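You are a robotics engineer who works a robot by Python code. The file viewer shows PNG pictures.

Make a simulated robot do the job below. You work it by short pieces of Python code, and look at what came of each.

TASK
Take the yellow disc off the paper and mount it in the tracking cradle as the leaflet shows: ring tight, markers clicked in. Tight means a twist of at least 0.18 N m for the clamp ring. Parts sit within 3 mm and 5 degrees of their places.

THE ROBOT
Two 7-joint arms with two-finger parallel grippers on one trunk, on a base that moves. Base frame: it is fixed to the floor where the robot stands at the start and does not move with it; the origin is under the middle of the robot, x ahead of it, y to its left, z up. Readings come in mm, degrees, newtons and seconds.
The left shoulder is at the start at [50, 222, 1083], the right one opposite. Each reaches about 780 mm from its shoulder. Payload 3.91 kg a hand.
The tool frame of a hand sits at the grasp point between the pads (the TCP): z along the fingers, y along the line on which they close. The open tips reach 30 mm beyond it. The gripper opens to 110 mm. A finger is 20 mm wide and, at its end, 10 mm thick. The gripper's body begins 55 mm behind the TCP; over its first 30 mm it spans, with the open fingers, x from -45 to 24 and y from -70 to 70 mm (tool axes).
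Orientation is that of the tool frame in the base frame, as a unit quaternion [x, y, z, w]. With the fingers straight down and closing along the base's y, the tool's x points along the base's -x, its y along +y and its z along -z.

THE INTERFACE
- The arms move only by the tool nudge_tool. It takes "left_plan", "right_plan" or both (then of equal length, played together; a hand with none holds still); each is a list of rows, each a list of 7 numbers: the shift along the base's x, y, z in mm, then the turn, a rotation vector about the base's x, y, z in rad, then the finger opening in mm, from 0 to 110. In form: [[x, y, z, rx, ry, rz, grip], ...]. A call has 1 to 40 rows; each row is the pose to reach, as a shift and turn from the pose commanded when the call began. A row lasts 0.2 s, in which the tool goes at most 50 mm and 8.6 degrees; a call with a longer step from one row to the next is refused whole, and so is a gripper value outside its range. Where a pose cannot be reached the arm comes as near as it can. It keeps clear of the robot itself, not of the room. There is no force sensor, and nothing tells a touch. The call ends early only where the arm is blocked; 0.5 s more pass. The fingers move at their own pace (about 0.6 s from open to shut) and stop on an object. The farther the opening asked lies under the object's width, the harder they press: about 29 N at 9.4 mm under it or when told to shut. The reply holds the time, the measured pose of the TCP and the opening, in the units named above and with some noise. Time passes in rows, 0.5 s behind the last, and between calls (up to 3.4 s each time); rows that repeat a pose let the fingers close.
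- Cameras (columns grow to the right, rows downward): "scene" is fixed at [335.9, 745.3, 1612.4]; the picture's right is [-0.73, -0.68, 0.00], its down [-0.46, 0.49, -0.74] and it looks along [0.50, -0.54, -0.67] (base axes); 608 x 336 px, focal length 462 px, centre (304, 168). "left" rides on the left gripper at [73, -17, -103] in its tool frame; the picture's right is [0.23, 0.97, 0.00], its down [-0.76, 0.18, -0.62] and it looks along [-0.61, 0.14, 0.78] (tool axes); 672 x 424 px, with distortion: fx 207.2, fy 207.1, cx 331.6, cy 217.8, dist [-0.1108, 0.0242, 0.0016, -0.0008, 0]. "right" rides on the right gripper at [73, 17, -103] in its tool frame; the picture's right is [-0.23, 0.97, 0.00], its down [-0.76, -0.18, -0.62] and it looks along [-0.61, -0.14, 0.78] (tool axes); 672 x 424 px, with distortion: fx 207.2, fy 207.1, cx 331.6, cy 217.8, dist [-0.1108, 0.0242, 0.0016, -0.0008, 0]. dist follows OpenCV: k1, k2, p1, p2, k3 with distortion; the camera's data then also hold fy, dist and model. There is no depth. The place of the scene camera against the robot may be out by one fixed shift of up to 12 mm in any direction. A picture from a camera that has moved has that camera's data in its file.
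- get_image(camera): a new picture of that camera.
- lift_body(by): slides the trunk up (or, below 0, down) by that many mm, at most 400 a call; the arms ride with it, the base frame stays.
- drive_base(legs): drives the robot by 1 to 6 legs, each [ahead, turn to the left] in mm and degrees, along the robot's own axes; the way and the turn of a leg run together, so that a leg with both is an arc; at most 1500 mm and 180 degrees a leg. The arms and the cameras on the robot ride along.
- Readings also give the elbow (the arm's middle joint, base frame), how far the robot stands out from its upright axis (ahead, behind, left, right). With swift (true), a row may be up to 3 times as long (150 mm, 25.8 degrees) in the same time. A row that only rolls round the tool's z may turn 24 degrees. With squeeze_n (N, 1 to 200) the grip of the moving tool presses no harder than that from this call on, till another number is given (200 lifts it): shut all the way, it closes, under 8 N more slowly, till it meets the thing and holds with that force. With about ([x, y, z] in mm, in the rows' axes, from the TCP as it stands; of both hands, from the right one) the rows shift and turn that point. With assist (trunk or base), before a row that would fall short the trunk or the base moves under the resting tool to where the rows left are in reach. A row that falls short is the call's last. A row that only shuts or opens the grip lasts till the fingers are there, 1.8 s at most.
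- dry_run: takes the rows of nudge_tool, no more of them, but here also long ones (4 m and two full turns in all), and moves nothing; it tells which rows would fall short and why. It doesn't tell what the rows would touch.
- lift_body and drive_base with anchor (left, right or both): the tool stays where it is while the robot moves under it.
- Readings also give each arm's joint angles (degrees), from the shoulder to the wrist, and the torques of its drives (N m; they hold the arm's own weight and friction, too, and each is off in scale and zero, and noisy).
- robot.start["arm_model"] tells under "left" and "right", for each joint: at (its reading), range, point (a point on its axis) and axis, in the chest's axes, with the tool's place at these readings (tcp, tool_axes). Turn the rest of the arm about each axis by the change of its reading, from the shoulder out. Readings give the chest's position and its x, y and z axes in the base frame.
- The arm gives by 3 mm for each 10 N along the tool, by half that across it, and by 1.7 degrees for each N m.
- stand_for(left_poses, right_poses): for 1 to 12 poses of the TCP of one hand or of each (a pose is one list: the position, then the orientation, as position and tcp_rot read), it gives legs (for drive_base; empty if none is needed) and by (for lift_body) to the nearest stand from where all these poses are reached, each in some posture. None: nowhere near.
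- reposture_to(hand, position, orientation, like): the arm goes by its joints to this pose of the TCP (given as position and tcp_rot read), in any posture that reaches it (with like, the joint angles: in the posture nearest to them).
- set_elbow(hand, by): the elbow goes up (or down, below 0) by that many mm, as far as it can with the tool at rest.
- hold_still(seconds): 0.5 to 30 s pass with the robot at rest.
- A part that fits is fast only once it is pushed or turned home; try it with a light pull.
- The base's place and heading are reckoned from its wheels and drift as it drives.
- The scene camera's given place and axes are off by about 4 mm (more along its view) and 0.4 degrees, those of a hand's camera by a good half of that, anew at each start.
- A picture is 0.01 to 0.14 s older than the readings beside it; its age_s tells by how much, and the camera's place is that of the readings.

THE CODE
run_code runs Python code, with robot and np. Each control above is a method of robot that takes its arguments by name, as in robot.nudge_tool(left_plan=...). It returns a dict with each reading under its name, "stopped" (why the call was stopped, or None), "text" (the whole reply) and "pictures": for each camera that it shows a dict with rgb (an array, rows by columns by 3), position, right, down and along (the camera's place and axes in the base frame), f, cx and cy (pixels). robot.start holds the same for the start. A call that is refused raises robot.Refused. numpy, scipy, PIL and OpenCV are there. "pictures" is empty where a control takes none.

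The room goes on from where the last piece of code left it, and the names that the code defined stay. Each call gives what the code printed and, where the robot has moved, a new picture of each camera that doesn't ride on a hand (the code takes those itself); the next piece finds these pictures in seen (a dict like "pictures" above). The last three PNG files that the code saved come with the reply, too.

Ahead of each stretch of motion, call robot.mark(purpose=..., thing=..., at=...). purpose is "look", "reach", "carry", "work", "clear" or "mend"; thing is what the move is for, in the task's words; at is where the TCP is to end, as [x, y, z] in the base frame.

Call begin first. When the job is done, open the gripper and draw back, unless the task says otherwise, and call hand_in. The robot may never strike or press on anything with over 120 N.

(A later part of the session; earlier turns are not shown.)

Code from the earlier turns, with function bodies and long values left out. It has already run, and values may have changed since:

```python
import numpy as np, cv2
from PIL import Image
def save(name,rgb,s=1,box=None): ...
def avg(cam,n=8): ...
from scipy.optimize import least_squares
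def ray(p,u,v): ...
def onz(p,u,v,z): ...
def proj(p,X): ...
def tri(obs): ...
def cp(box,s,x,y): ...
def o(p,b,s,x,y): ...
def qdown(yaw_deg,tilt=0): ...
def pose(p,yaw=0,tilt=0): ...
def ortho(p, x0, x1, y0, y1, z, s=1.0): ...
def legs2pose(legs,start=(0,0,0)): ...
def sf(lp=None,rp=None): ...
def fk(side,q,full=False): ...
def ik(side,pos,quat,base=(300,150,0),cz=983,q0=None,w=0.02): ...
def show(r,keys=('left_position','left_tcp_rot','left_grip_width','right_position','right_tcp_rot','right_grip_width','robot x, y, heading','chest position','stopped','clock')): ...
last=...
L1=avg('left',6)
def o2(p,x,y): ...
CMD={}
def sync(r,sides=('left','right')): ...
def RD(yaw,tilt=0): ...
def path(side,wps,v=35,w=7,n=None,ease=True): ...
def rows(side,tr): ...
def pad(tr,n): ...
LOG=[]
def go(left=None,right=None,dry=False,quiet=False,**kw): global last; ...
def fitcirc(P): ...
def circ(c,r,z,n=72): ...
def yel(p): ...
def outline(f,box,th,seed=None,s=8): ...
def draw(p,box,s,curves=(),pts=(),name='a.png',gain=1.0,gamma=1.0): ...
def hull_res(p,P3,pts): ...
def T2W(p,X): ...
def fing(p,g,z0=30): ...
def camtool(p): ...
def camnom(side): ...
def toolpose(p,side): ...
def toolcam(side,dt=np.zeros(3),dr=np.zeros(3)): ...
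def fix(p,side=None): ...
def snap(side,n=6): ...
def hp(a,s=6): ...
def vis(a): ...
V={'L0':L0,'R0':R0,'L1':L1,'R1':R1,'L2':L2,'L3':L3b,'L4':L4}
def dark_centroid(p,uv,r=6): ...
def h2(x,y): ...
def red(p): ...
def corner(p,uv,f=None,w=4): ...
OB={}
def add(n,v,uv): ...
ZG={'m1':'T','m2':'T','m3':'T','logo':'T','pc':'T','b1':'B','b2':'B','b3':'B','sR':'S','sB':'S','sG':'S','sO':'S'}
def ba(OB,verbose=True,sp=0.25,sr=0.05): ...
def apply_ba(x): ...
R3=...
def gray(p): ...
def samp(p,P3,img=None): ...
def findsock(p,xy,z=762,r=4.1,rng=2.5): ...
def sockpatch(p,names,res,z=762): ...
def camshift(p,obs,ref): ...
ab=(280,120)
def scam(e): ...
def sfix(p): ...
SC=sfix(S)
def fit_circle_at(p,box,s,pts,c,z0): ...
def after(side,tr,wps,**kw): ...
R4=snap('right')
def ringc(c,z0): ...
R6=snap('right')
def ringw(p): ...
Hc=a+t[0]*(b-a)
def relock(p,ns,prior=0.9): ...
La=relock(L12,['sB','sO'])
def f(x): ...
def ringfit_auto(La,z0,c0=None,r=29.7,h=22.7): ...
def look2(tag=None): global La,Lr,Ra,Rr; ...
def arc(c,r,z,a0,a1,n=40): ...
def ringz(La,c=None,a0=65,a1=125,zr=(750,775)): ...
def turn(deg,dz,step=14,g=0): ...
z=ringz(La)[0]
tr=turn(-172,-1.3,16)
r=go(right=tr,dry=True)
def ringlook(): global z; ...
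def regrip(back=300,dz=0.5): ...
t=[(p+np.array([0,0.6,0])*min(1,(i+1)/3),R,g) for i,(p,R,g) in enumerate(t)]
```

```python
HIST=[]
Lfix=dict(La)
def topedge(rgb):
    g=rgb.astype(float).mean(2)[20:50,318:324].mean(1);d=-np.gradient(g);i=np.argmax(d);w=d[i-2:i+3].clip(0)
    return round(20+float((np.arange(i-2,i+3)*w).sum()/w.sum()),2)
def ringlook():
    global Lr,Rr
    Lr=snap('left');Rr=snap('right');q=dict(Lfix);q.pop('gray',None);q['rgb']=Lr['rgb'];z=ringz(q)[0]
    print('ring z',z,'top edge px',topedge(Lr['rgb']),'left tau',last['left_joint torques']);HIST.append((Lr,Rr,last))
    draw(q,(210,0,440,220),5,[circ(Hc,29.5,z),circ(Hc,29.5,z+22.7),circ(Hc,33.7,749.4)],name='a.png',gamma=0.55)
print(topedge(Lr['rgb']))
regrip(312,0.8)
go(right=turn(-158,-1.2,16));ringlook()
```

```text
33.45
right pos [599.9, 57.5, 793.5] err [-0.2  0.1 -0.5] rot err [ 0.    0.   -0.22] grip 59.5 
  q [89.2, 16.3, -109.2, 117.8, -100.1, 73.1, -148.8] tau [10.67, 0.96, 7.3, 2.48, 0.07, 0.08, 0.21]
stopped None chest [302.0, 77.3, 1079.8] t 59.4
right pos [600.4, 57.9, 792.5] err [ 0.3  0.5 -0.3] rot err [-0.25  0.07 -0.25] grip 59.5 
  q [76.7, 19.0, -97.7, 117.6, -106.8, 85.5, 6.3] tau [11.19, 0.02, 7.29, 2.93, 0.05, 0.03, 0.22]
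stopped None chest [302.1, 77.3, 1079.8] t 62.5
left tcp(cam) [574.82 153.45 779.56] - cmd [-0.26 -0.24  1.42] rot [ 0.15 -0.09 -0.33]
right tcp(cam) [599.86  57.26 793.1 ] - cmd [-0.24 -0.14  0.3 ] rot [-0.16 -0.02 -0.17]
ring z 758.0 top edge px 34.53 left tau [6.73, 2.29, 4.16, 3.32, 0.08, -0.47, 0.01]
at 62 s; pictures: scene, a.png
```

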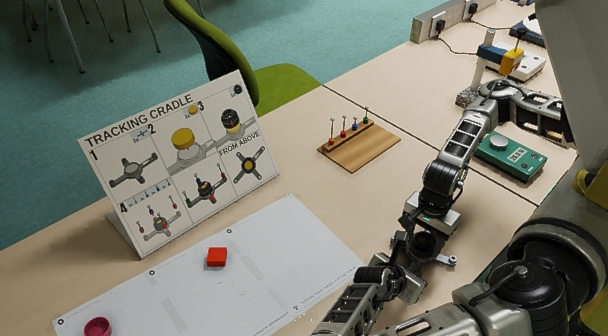

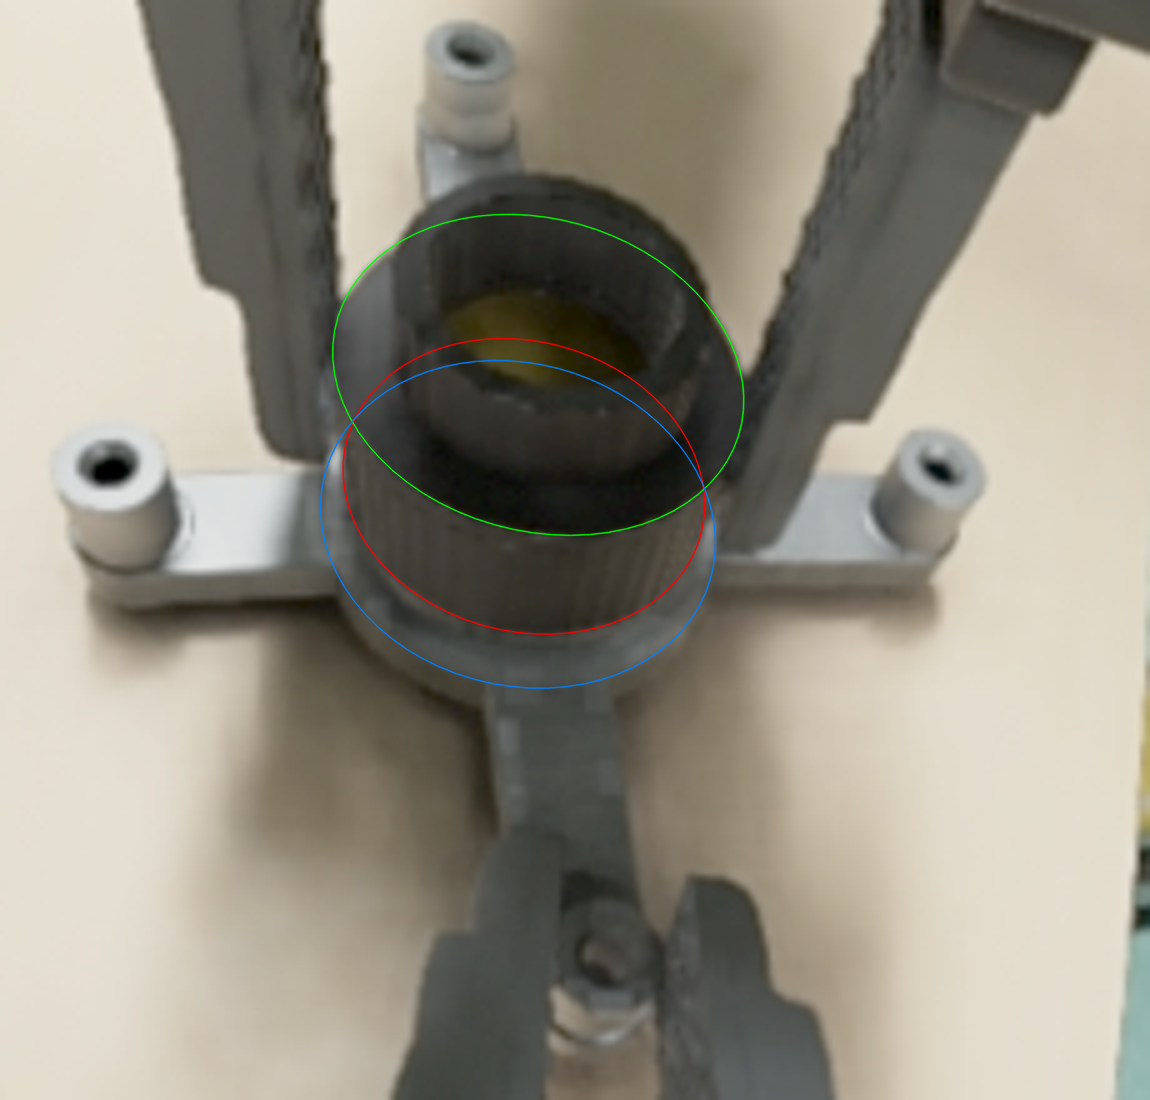

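```python
go(right=turn(-155,-1.0,16));ringlook()
```

```text
right pos [599.5, 56.9, 792.4] err [-0.6 -0.5  0.6] rot err [ 0.06  0.1  -0.36] grip 59.5 
  q [58.6, 19.0, -81.3, 117.4, -117.5, 100.9, 154.7] tau [9.19, -0.77, 6.38, 3.3, -0.09, 0.1, 0.25]
stopped None chest [301.8, 77.9, 1083.3] t 65.1
left tcp(cam) [574.85 153.43 779.56] - cmd [-0.22 -0.26  1.42] rot [ 0.14 -0.11 -0.33]
right tcp(cam) [600.58  55.57 792.17] - cmd [ 0.48 -1.83  0.37] rot [ 0.1   0.14 -0.47]
ring z 757.14 top edge px 35.85 left tau [6.63, 1.58, 4.23, 3.49, 0.12, -0.42, 0.03]
at 65 s; pictures: scene, a.png
```

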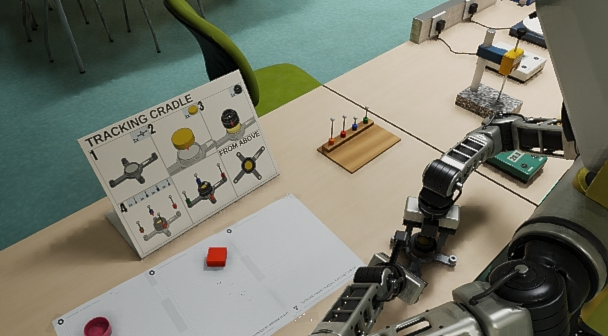

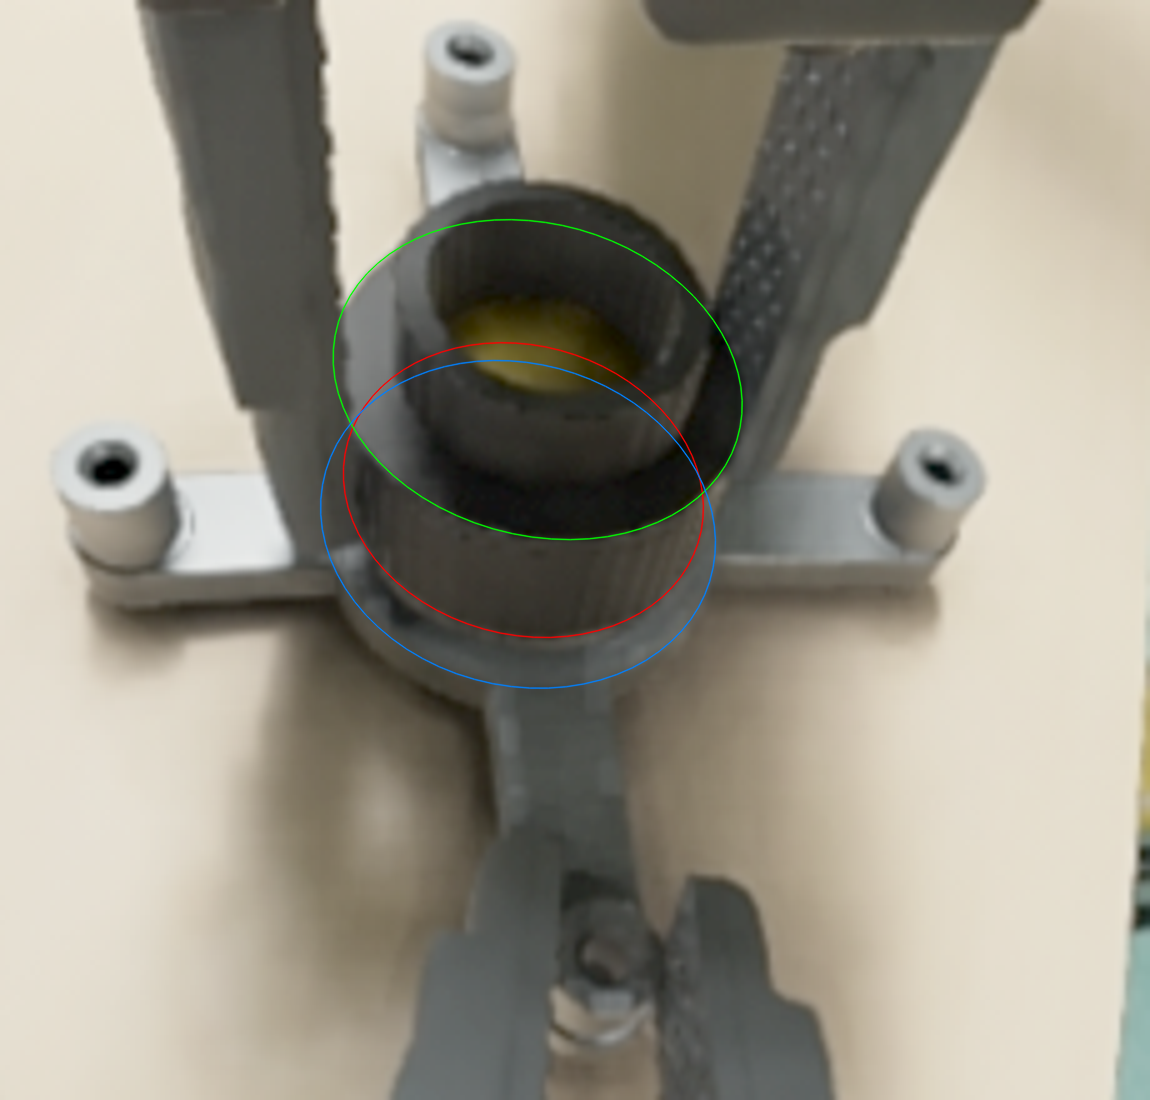

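```python
regrip(312,0.6)
go(right=turn(-110,-0.9,14));ringlook()
```

```text
right pos [599.8, 57.3, 792.7] err [-0.3 -0.1  0.3] rot err [0.19 0.13 0.05] grip 59.6 
  q [89.6, 16.2, -109.4, 117.6, -99.5, 72.8, -148.3] tau [11.22, 0.72, 7.07, 2.13, 0.07, 0.03, 0.23]
stopped None chest [302.0, 77.9, 1077.7] t 71.3
right pos [599.9, 56.5, 792.0] err [-0.2 -0.9  0.5] rot err [-0.04 -0.11 -0.24] grip 59.6 
  q [83.2, 18.2, -103.0, 118.0, -103.1, 79.8, -39.1] tau [10.18, -0.56, 7.9, 3.07, 0.22, -0.44, 0.27]
stopped None chest [300.8, 77.6, 1076.8] t 73.5
left tcp(cam) [574.89 153.49 779.55] - cmd [-0.19 -0.2   1.41] rot [ 0.17 -0.08 -0.34]
right tcp(cam) [599.99  57.34 791.68] - cmd [-0.11 -0.06  0.18] rot [ 0.02 -0.   -0.2 ]
ring z 756.54 top edge px 36.51 left tau [6.39, 2.29, 4.22, 3.54, -0.04, -0.63, 0.03]
at 73 s; pictures: scene, a.png
```

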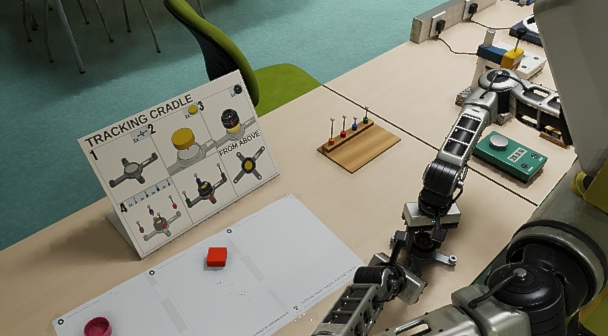

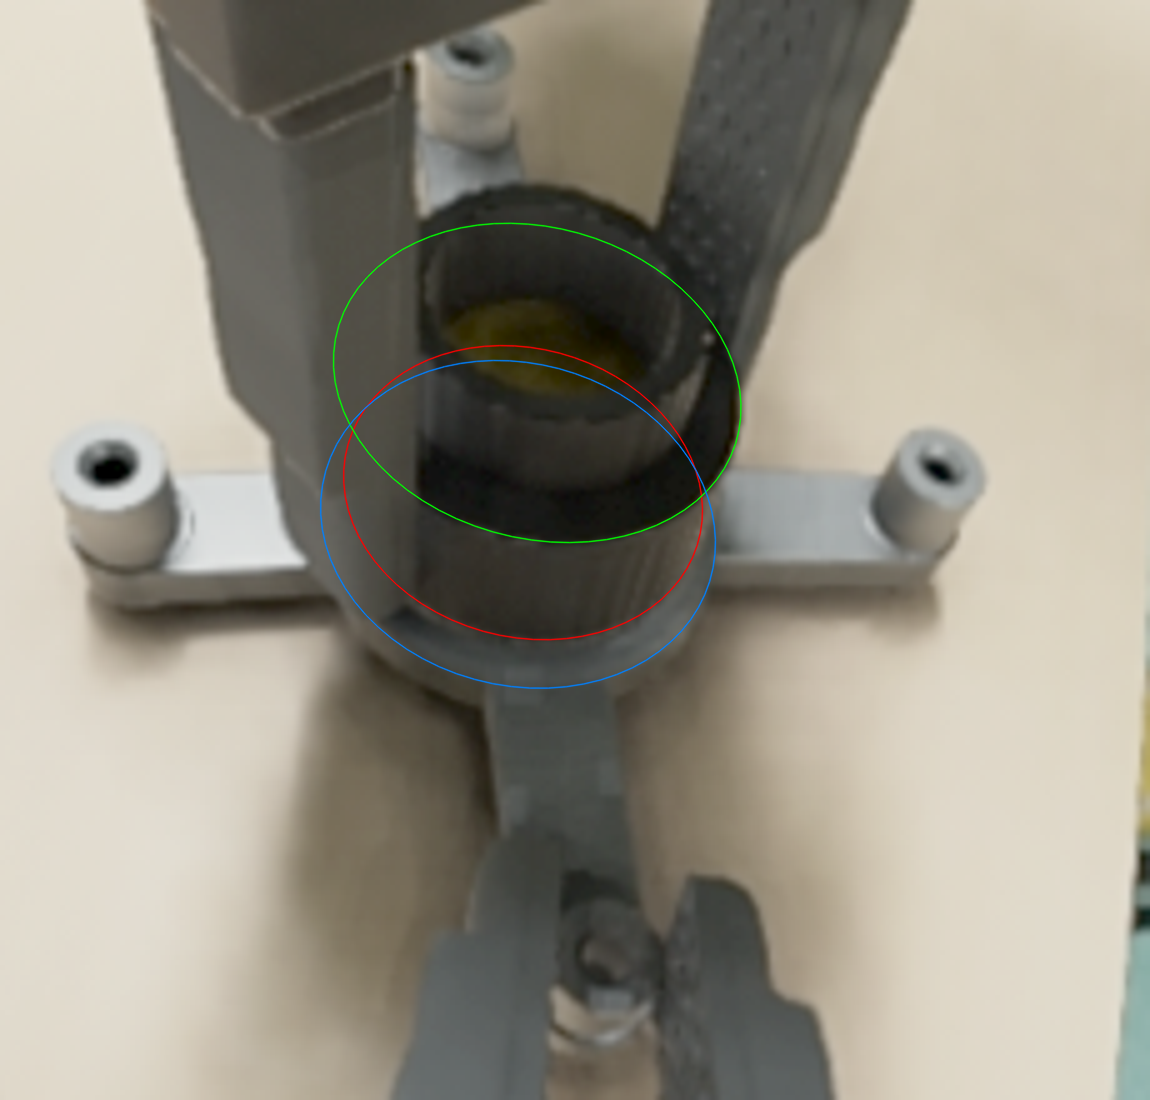

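```python
for zz in (774,776,778,780):
    uv=proj(Lfix,arc(Hc,16.7,zz,-110,-60,11));q=(uv+0.5-[210,0])*5;print(zz,q[np.argmin(q[:,1])].round(1))
go(right=turn(-100,-0.6,14));ringlook()
```

```text
774 [519.3 315.8]
776 [520.5 304.6]
778 [521.8 293.1]
780 [523.1 281.4]
right pos [600.1, 57.3, 791.4] err [ 0.  -0.1  0.5] rot err [ 0.19 -0.18  0.13] grip 59.3 
  q [74.0, 19.5, -94.7, 118.0, -108.3, 88.2, 58.2] tau [9.91, 0.71, 6.92, 3.06, 0.11, 0.19, 0.35]
stopped None chest [300.7, 77.8, 1077.0] t 75.6
left tcp(cam) [575.18 153.94 780.23] - cmd [0.1  0.26 2.09] rot [ 0.19 -0.14 -0.39]
right tcp(cam) [600.66  55.95 791.45] - cmd [ 0.56 -1.45  0.55] rot [ 0.21 -0.19  0.11]
ring z 750.37 top edge px 36.64 left tau [6.29, 1.76, 3.98, 4.18, 0.24, -0.52, -0.02]
at 76 s; pictures: scene, a.png
```

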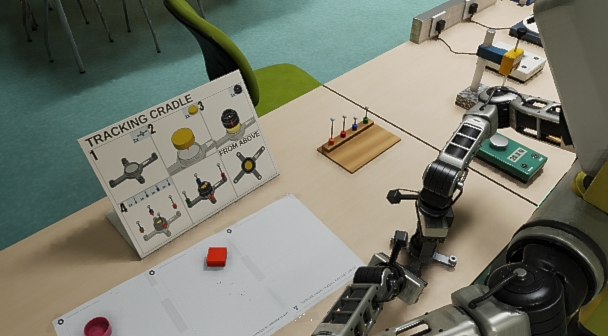

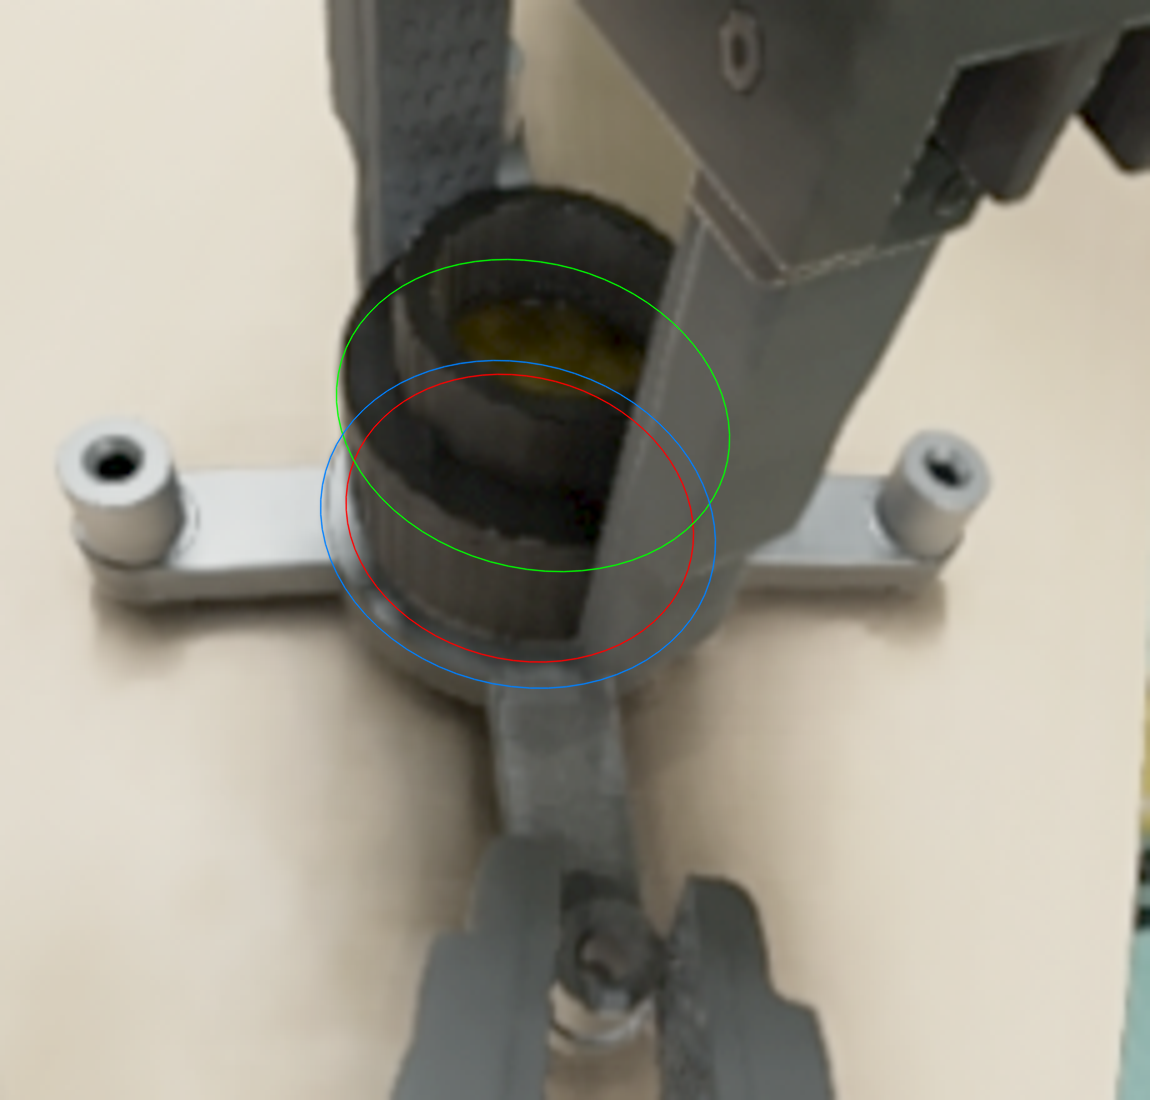

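```python
Image.fromarray(np.hstack([draw(h[1],(280,125,380,240),6,name=None,gamma=0.45) for h in HIST[-3:]])).save('a.png')
for r in LOG[-16:]: print(r['clock'],r['right_joint angles'][6],r['right_joint torques'][6],r['right_grip_width'],r['left_joint torques'])
```

```text
36.0 -158.7 0.2 59.7 [6.64, 1.17, 4.52, 4.08, 0.17, -0.7, 0.06]
37.0 -158.7 0.27 59.7 [6.6, 0.89, 4.32, 3.9, 0.1, -0.64, 0.09]
39.4 -33.3 0.28 59.5 [6.28, 1.81, 3.93, 4.36, 0.24, -0.57, 0.04]
42.1 137.7 0.28 59.5 [6.41, 1.31, 4.55, 3.79, 0.16, -0.67, 0.07]
44.6 -6.1 0.19 68.6 [6.67, 1.8, 4.58, 4.32, 0.21, -0.77, 0.05]
48.0 -152.3 0.19 59.4 [6.62, 1.49, 4.46, 3.87, 0.17, -0.69, 0.04]
50.6 4.8 0.26 59.4 [6.35, 1.89, 4.25, 3.48, 0.2, -0.44, -0.02]
53.1 153.8 0.27 59.4 [6.64, 1.68, 4.03, 3.8, 0.08, -0.43, -0.01]
55.7 4.0 0.2 69.1 [6.91, 1.84, 4.08, 3.14, 0.07, -0.46, 0.0]
59.4 -148.8 0.21 59.5 [6.36, 2.36, 4.3, 2.99, 0.15, -0.61, -0.02]
62.5 6.3 0.22 59.5 [6.73, 2.29, 4.16, 3.32, 0.08, -0.47, 0.01]
65.1 154.7 0.25 59.5 [6.63, 1.58, 4.23, 3.49, 0.12, -0.42, 0.03]
67.6 4.9 0.25 68.8 [6.56, 1.77, 4.31, 3.41, -0.02, -0.43, 0.15]
71.3 -148.3 0.23 59.6 [6.72, 2.03, 4.4, 3.29, 0.04, -0.49, 0.06]
73.5 -39.1 0.27 59.6 [6.39, 2.29, 4.22, 3.54, -0.04, -0.63, 0.03]
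75.6 58.2 0.35 59.3 [6.29, 1.76, 3.98, 4.18, 0.24, -0.52, -0.02]
at 76 s; pictures: a.png
```

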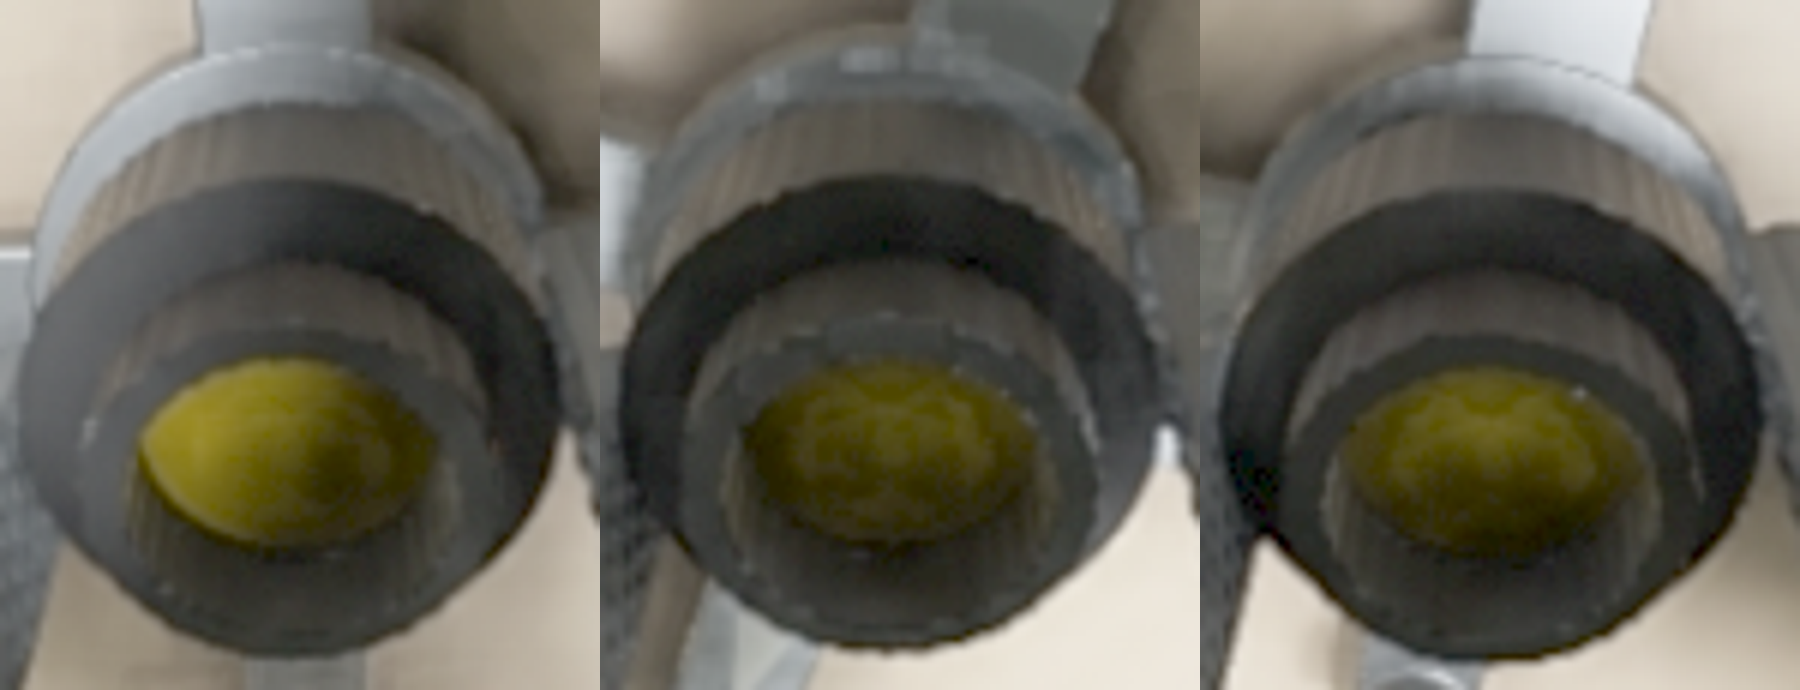

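```python
robot.mark(purpose='work',thing='clamp ring (final twist)',at=list(map(float,CMD['right']['p'])))
c=CMD['right']
go(right=[(c['p'],c['R'],0)]+turn(-14,0,3),squeeze_n=20);ringlook()
Image.fromarray(np.hstack([draw(h[1],(280,125,380,240),6,name=None,gamma=0.45) for h in HIST[-2:]])).save('b.png')
```

```text
right pos [600.6, 57.3, 791.2] err [ 0.5 -0.1  0.3] rot err [0.11 0.03 0.6 ] grip 59.3 
  q [72.6, 19.5, -93.3, 117.7, -108.7, 89.6, 71.0] tau [10.17, 0.59, 7.5, 3.12, 0.15, 0.11, 0.69]
stopped None chest [300.7, 77.8, 1076.9] t 77.2
left tcp(cam) [575.19 153.96 780.22] - cmd [0.11 0.27 2.08] rot [ 0.2  -0.15 -0.4 ]
right tcp(cam) [600.6   57.33 790.55] - cmd [ 0.5  -0.07 -0.35] rot [0.13 0.07 0.62]
ring z 750.18 top edge px 39.78 left tau [6.34, 1.26, 4.31, 4.17, 0.42, -0.46, 0.0]
at 77 s; pictures: scene, a.png, b.png
```

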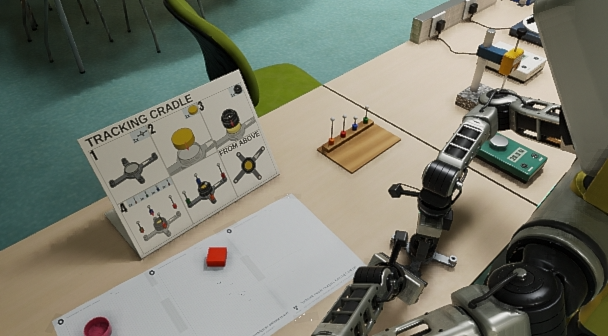

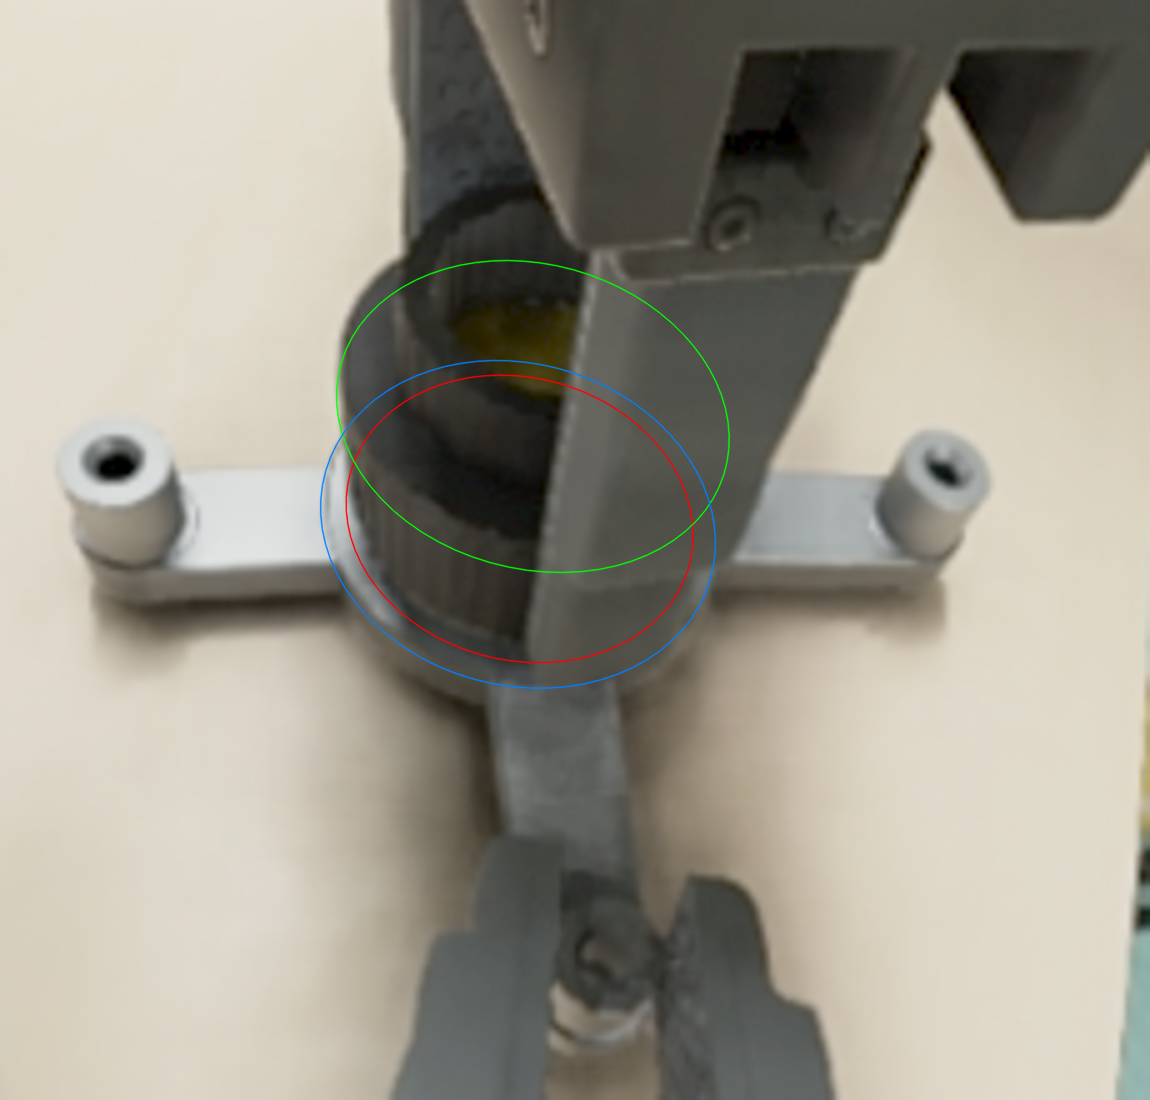

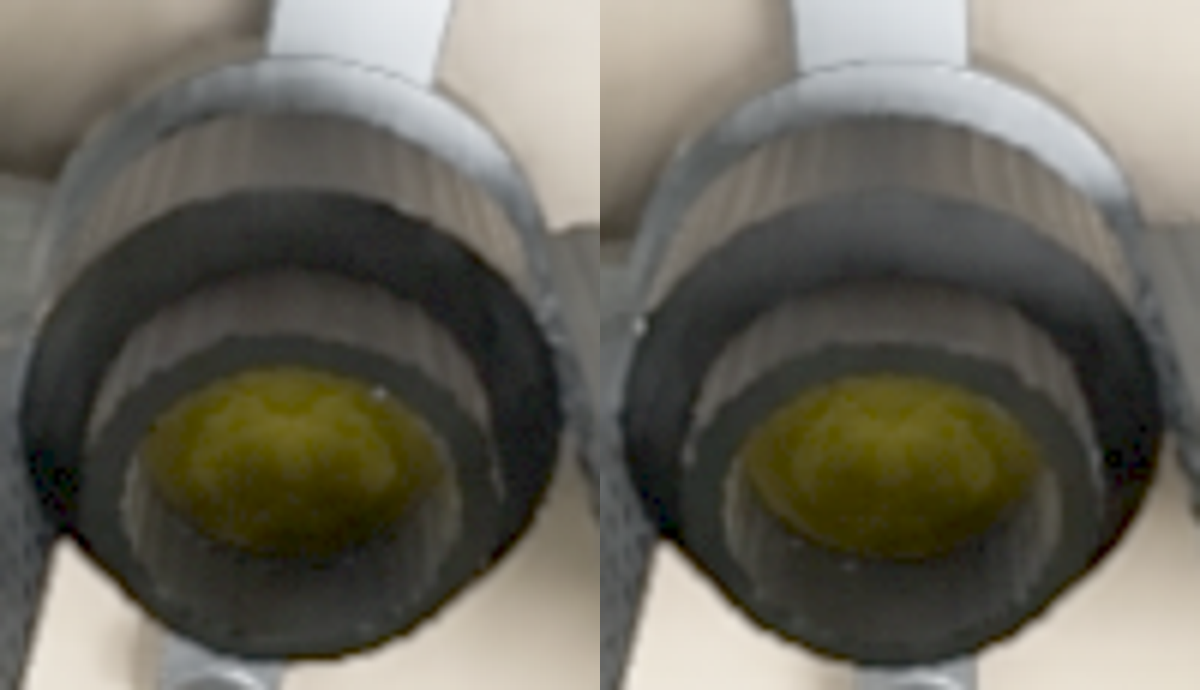

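```python
def colf(p,col):
    im=p['rgb'].astype(float);R_,G_,B_=im[...,0],im[...,1],im[...,2];t=im.sum(2)+25
    return {'blue':(B_-R_)/t+0.08,'green':(G_-R_)/t+0.03,'red':(R_-G_)/t-0.08,'orange':(R_-G_)/t-0.08}[col]
def barrel_outline(p,col,X,rad=16,th=None):
    uv=proj(p,X)[0];sc=207/((X-p['position'])@p['along']);h=int(rad*sc)+3
    box=(max(int(uv[0])-h,0),max(int(uv[1])-h,0),int(uv[0])+h,int(uv[1])+h);f=colf(p,col)
    sub=f[box[1]:box[3],box[0]:box[2]]
    if th is None: th=0.45*np.percentile(sub[sub>0.5*sub.max()],50)+0.0
    ol=outline(f,box,th);hull=cv2.convexHull(ol.astype(np.float32))
    keep=np.array([abs(cv2.pointPolygonTest(hull,(float(a),float(b)),True))<0.35 for a,b in ol])
    return ol[keep][::8],box
MK={'green':np.array([985.8,-234.8]),'blue':np.array([988.7,-185.2]),'red':np.array([992.4,-135.1]),'orange':np.array([995.5,-85.])}
def cyl(x): return np.vstack([circ(x[:2],x[2],x[3],48),circ(x[:2],x[2],x[4],48)])
def fit_barrel(views,col,x0,prior=None):
    ols=[barrel_outline(p,col,np.r_[x0[:2],(x0[3]+x0[4])/2]) for p in views]
    def f(x):
        r=np.concatenate([hull_res(p,cyl(x),o_[0]) for p,o_ in zip(views,ols)])
        return r if prior is None else np.r_[r,prior(x)]
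    s=least_squares(f,x0,diff_step=1e-4,x_scale=1.0,loss='soft_l1',f_scale=0.5);x=s.x
    ims=[cv2.resize(draw(p,o_[1],10,[circ(x[:2],x[2],x[3]),circ(x[:2],x[2],x[4]),o_[0]],name=None),(300,300)) for p,o_ in zip(views,ols)]
    print(col,x.round(2),np.std(s.fun).round(2));return x,np.hstack(ims)
out=[]
for col in ['green','blue','red']:
    x_,im=fit_barrel([R3,R4,L1] if col!='red' else [R3,R4,SC],col,np.r_[MK[col],8,760,777]);out.append(im)
Image.fromarray(np.vstack(out)).save('a.png')
save('b.png',R6['rgb'],2)
```

```text
green [ 987.52 -235.48    7.06  766.53  777.6 ] 0.41
blue [ 990.17 -185.52    7.3   767.22  778.33] 0.4
red [ 995.08 -135.41    8.24  761.86  774.8 ] 0.4
at 77 s; pictures: a.png, b.png
```

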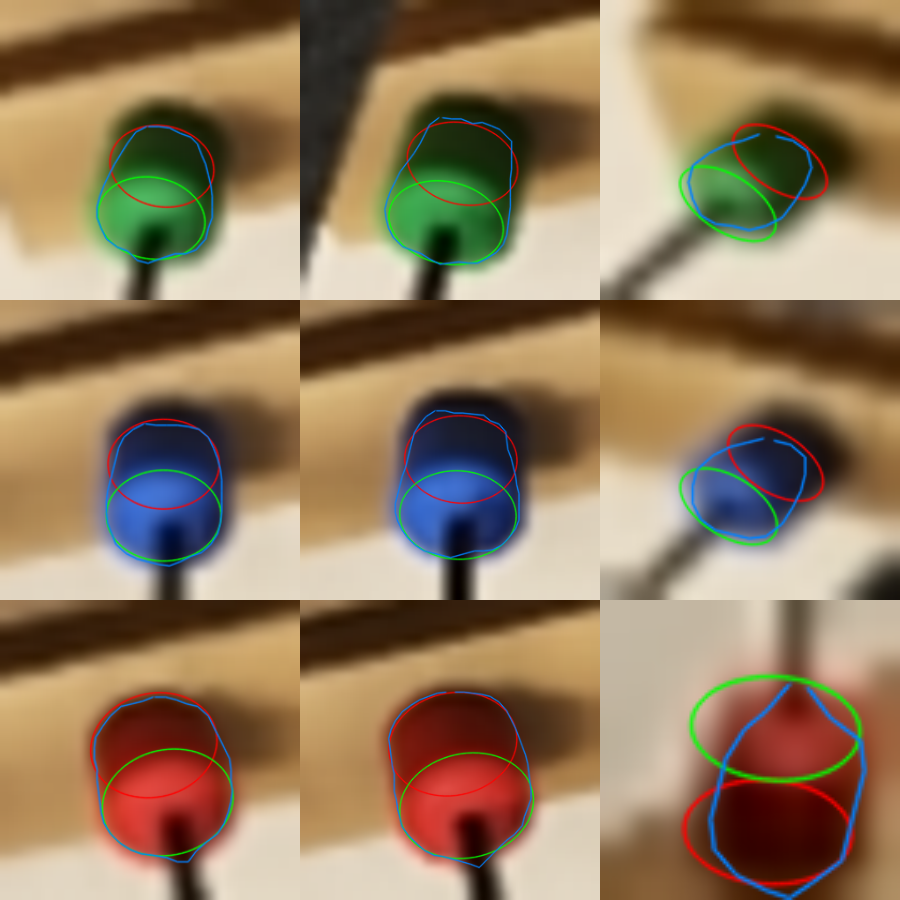

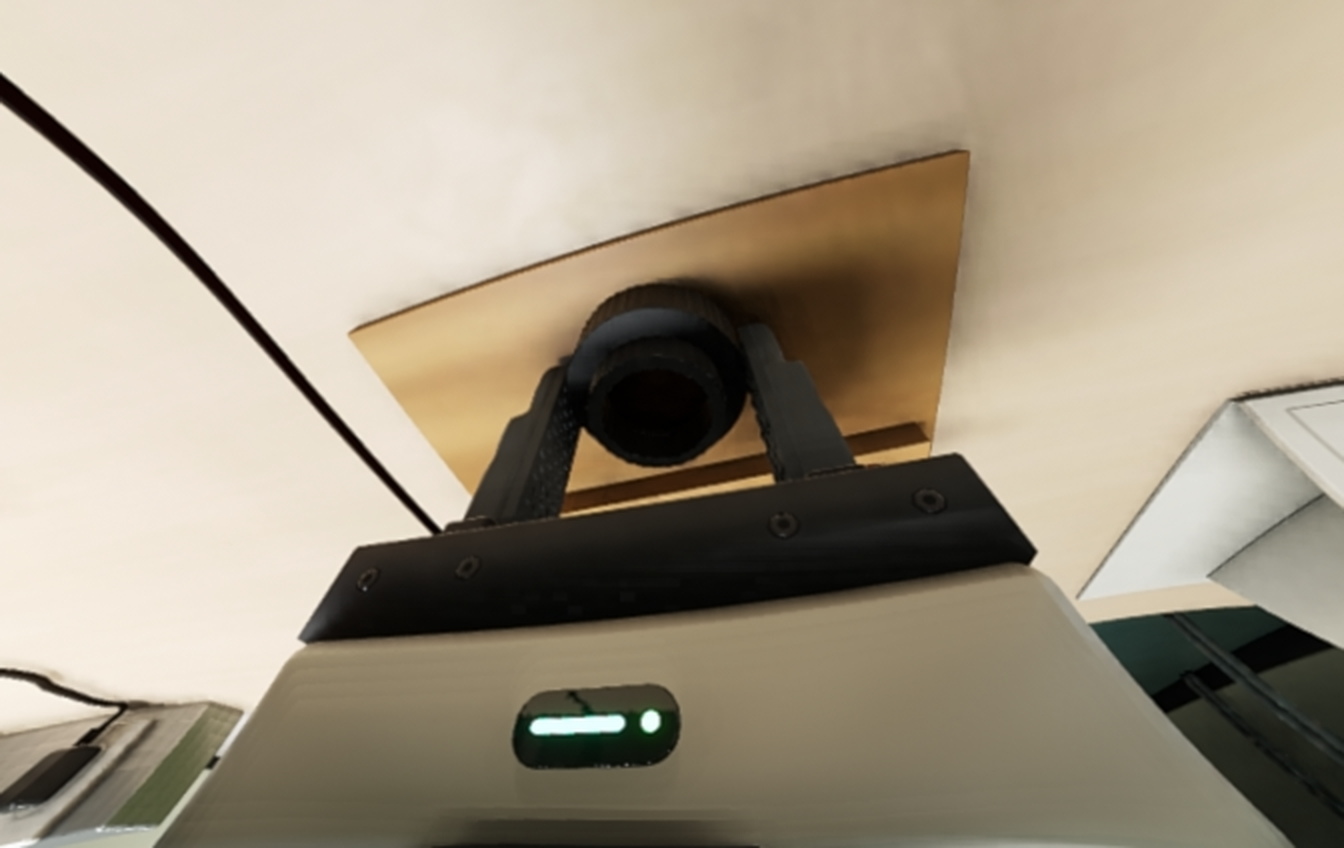

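```python
TILT=35
Rm=RD(-4,TILT);zm=Rm.apply([0,0,1])
def grasp_pose(xy,zb,R=Rm):
    u=R.apply([0,0,1])[:2];u/=np.linalg.norm(u)
    return np.r_[np.array(xy)-3.8*u,zb+2.6]-R.apply([9.6,0,30])
MK['blue']=np.array([989.8,-185.4])
Gb=grasp_pose(MK['blue'],761.5);preb=Gb-zm*45+[0,0,5];print(Gb,preb)
c=CMD['right'];yaw0=np.degrees(np.arctan2(*(-c['R'].apply([1,0,0]))[1::-1]));print(yaw0)
op=[(c['p'],c['R'],70)]
trR=after('right',op,[(c['p']+[0,0,42],None,70),(np.array([690,-10,868.]),RD(-100,0),60),(np.array([830,-130,870.]),RD(-35,14),45),(preb,Rm,34)],v=40,w=8.2)
print(len(trR));r=go(right=trR+[(Gb,Rm,34)],dry=True)
mx=max(np.degrees((trR[i+1][1]*trR[i][1].inv()).magnitude()) for i in range(len(trR)-1));print(mx)
```

```text
[ 976.68858328 -184.48316043  794.18089512] [ 950.94051779 -182.6826803   836.04273711]
-154.00000000000003
28
every row is in reach
7.65310913091193
at 77 s; pictures: scene
```

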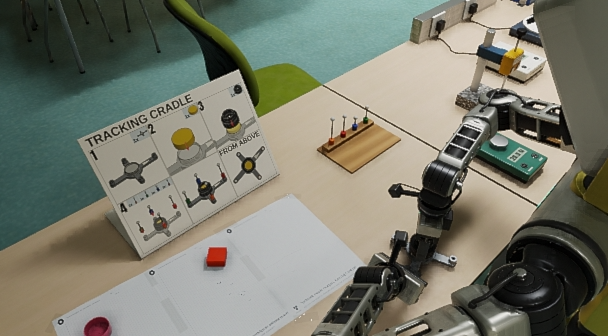

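```python
robot.mark(purpose='reach',thing='blue marker',at=list(map(float,Gb)))
go(right=trR)
R9=snap('right');V['R9']=R9;L14=snap('left');V['L14']=L14
save('right.png',R9['rgb'],2);save('left.png',L14['rgb'],2)
draw(R9,(220,100,450,260),6,name='a.png')
```

```text
right pos [948.7, -182.1, 837.1] err [-2.2  0.6  1.1] rot err [ 0.05  0.3  -0.31] grip 34.7 
  q [83.0, 36.8, -94.8, 70.5, -117.7, 53.5, -132.2] tau [14.92, 0.68, 7.9, 1.48, -0.29, -0.42, 0.26]
stopped None chest [302.2, 77.9, 1076.6] t 83.5
right tcp(cam) [ 949.63 -181.42  836.41] - cmd [-1.31  1.27  0.36] rot [ 0.09  0.27 -0.16]
left tcp(cam) [575.01 154.05 780.22] - cmd [-0.07  0.36  2.08] rot [ 0.2  -0.15 -0.37]
at 83 s; pictures: scene, right.png, left.png, a.png
```

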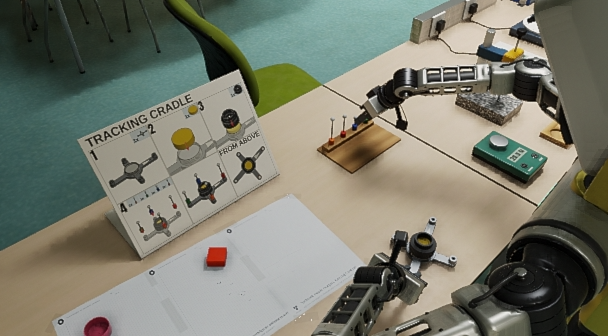

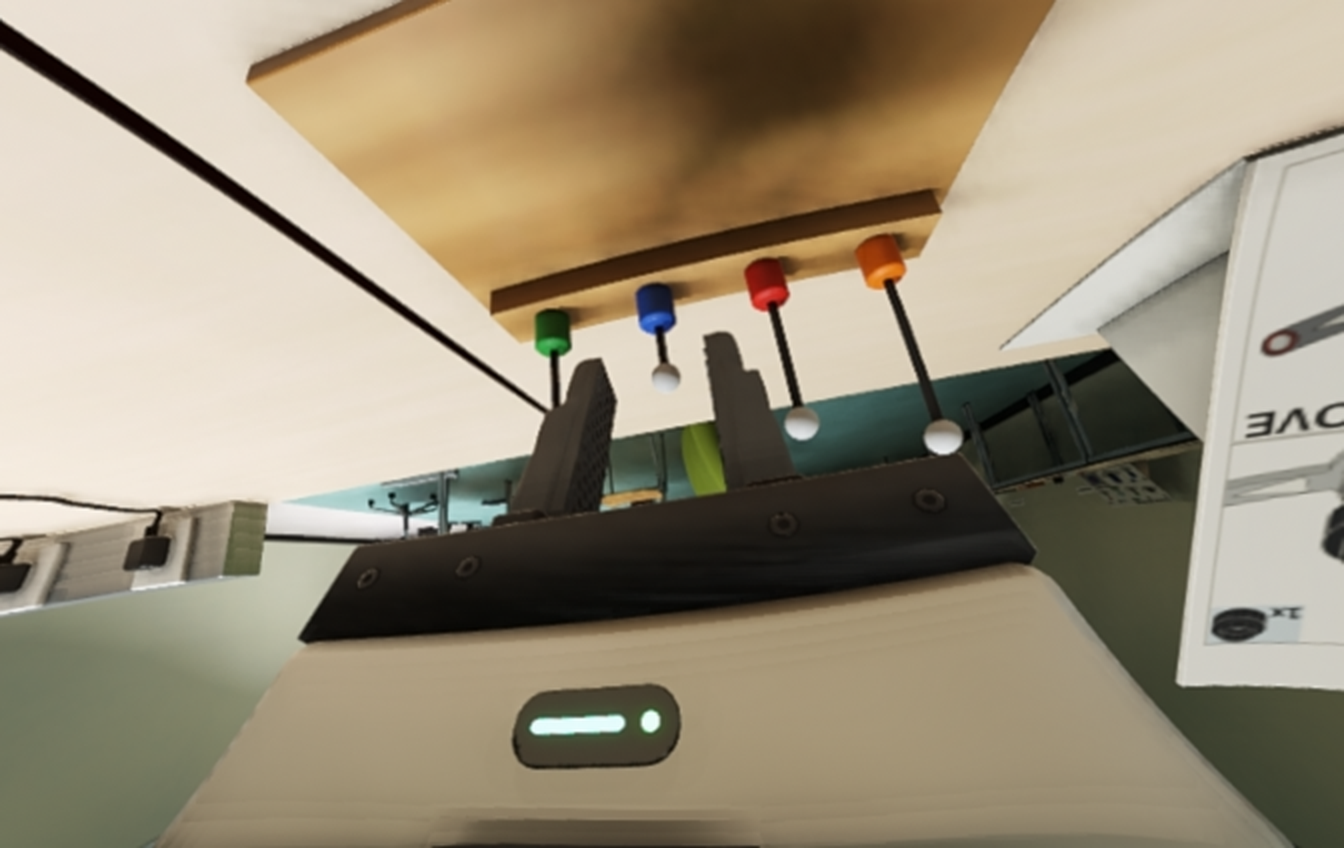

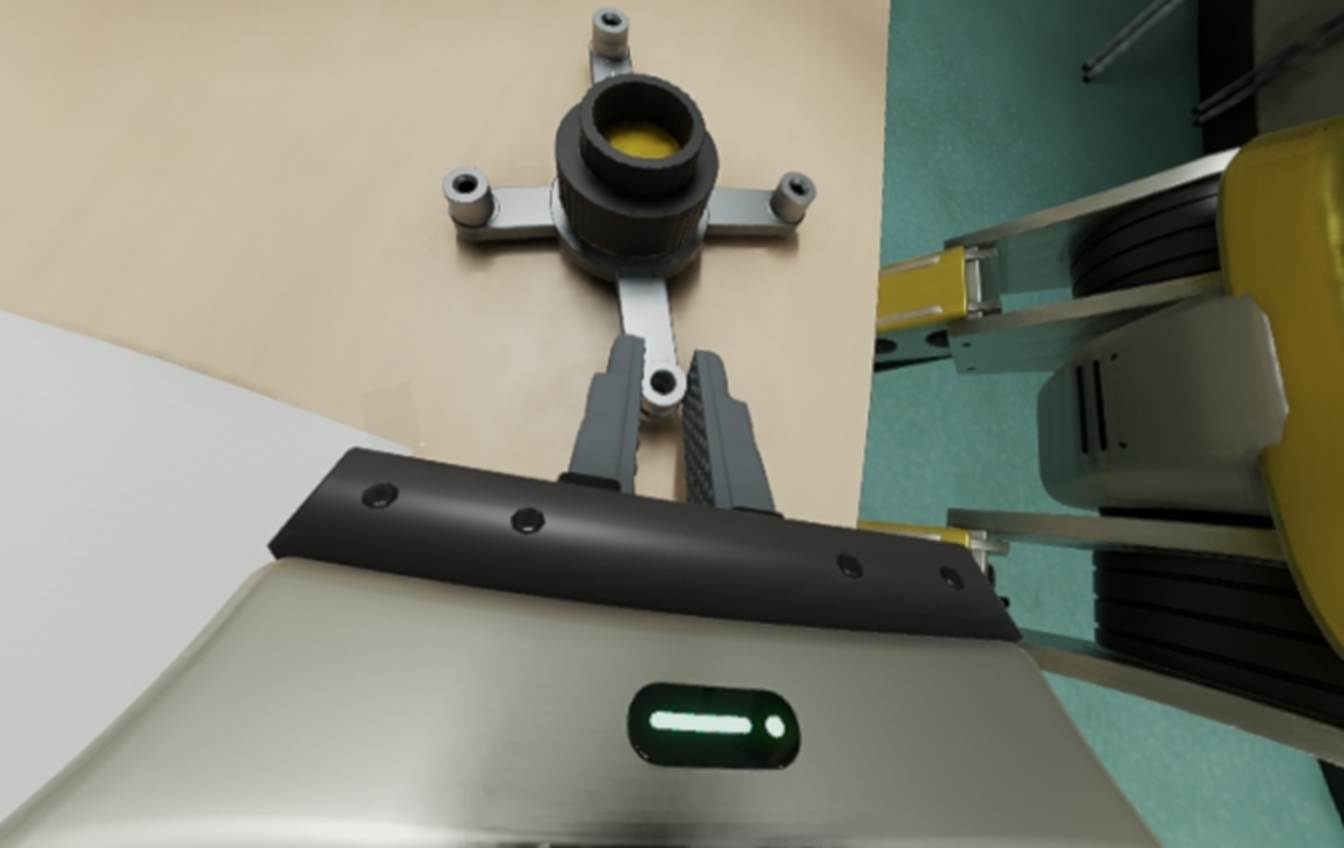

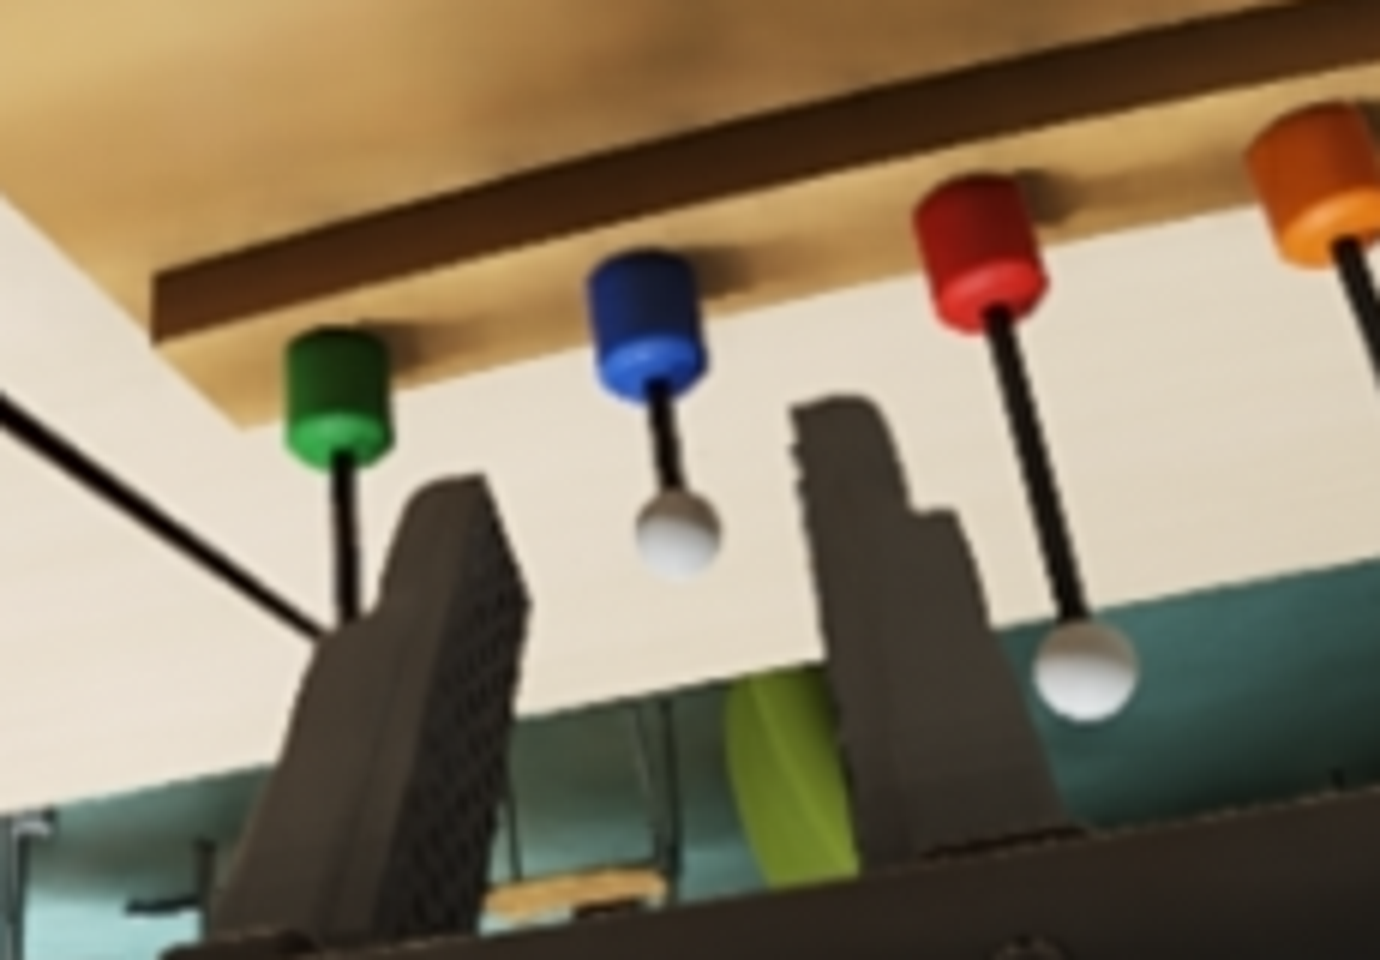

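```python
a9=(220,100)
add('bBall','R9',cp(a9,6,678,533));add('bTop','R9',cp(a9,6,655,372));add('gTop','R9',cp(a9,6,341,443))
add('rBall','R9',cp(a9,6,1085,669));add('rBall','R3',cp(ab,9,873,1052));add('rTop','R9',cp(a9,6,995,298));add('rTop','R3',cp(ab,9,808,772));ZG['rTop']='M'
add('bdR','R9',h2(246,80));add('bdR','R4',h2(427,277));add('bdL','R4',h2(877,148));add('bdR','R6',h2(348,333));add('bdL','R6',h2(968,155));V['R6']=R6
b44=(265,195)
draw(R4,(265,195,385,260),10,name='a.png')
draw(R9,(410,105,500,240),8,name='b.png')
ims=[]
for n in ['bdR','bdL']:
    for v,uv in OB[n].items():
        ims.append(draw(V[v],(int(uv[0])-8,int(uv[1])-8,int(uv[0])+8,int(uv[1])+8),10,pts=[uv,uv],name=None))
Image.fromarray(np.hstack(ims)).save('c.png');print([(n,list(OB[n])) for n in ['bdR','bdL']])
```

```text
[('bdR', ['R3', 'L1', 'R1', 'R9', 'R4', 'R6']), ('bdL', ['R3', 'R1', 'R4', 'R6'])]
at 83 s; pictures: a.png, b.png, c.png
```

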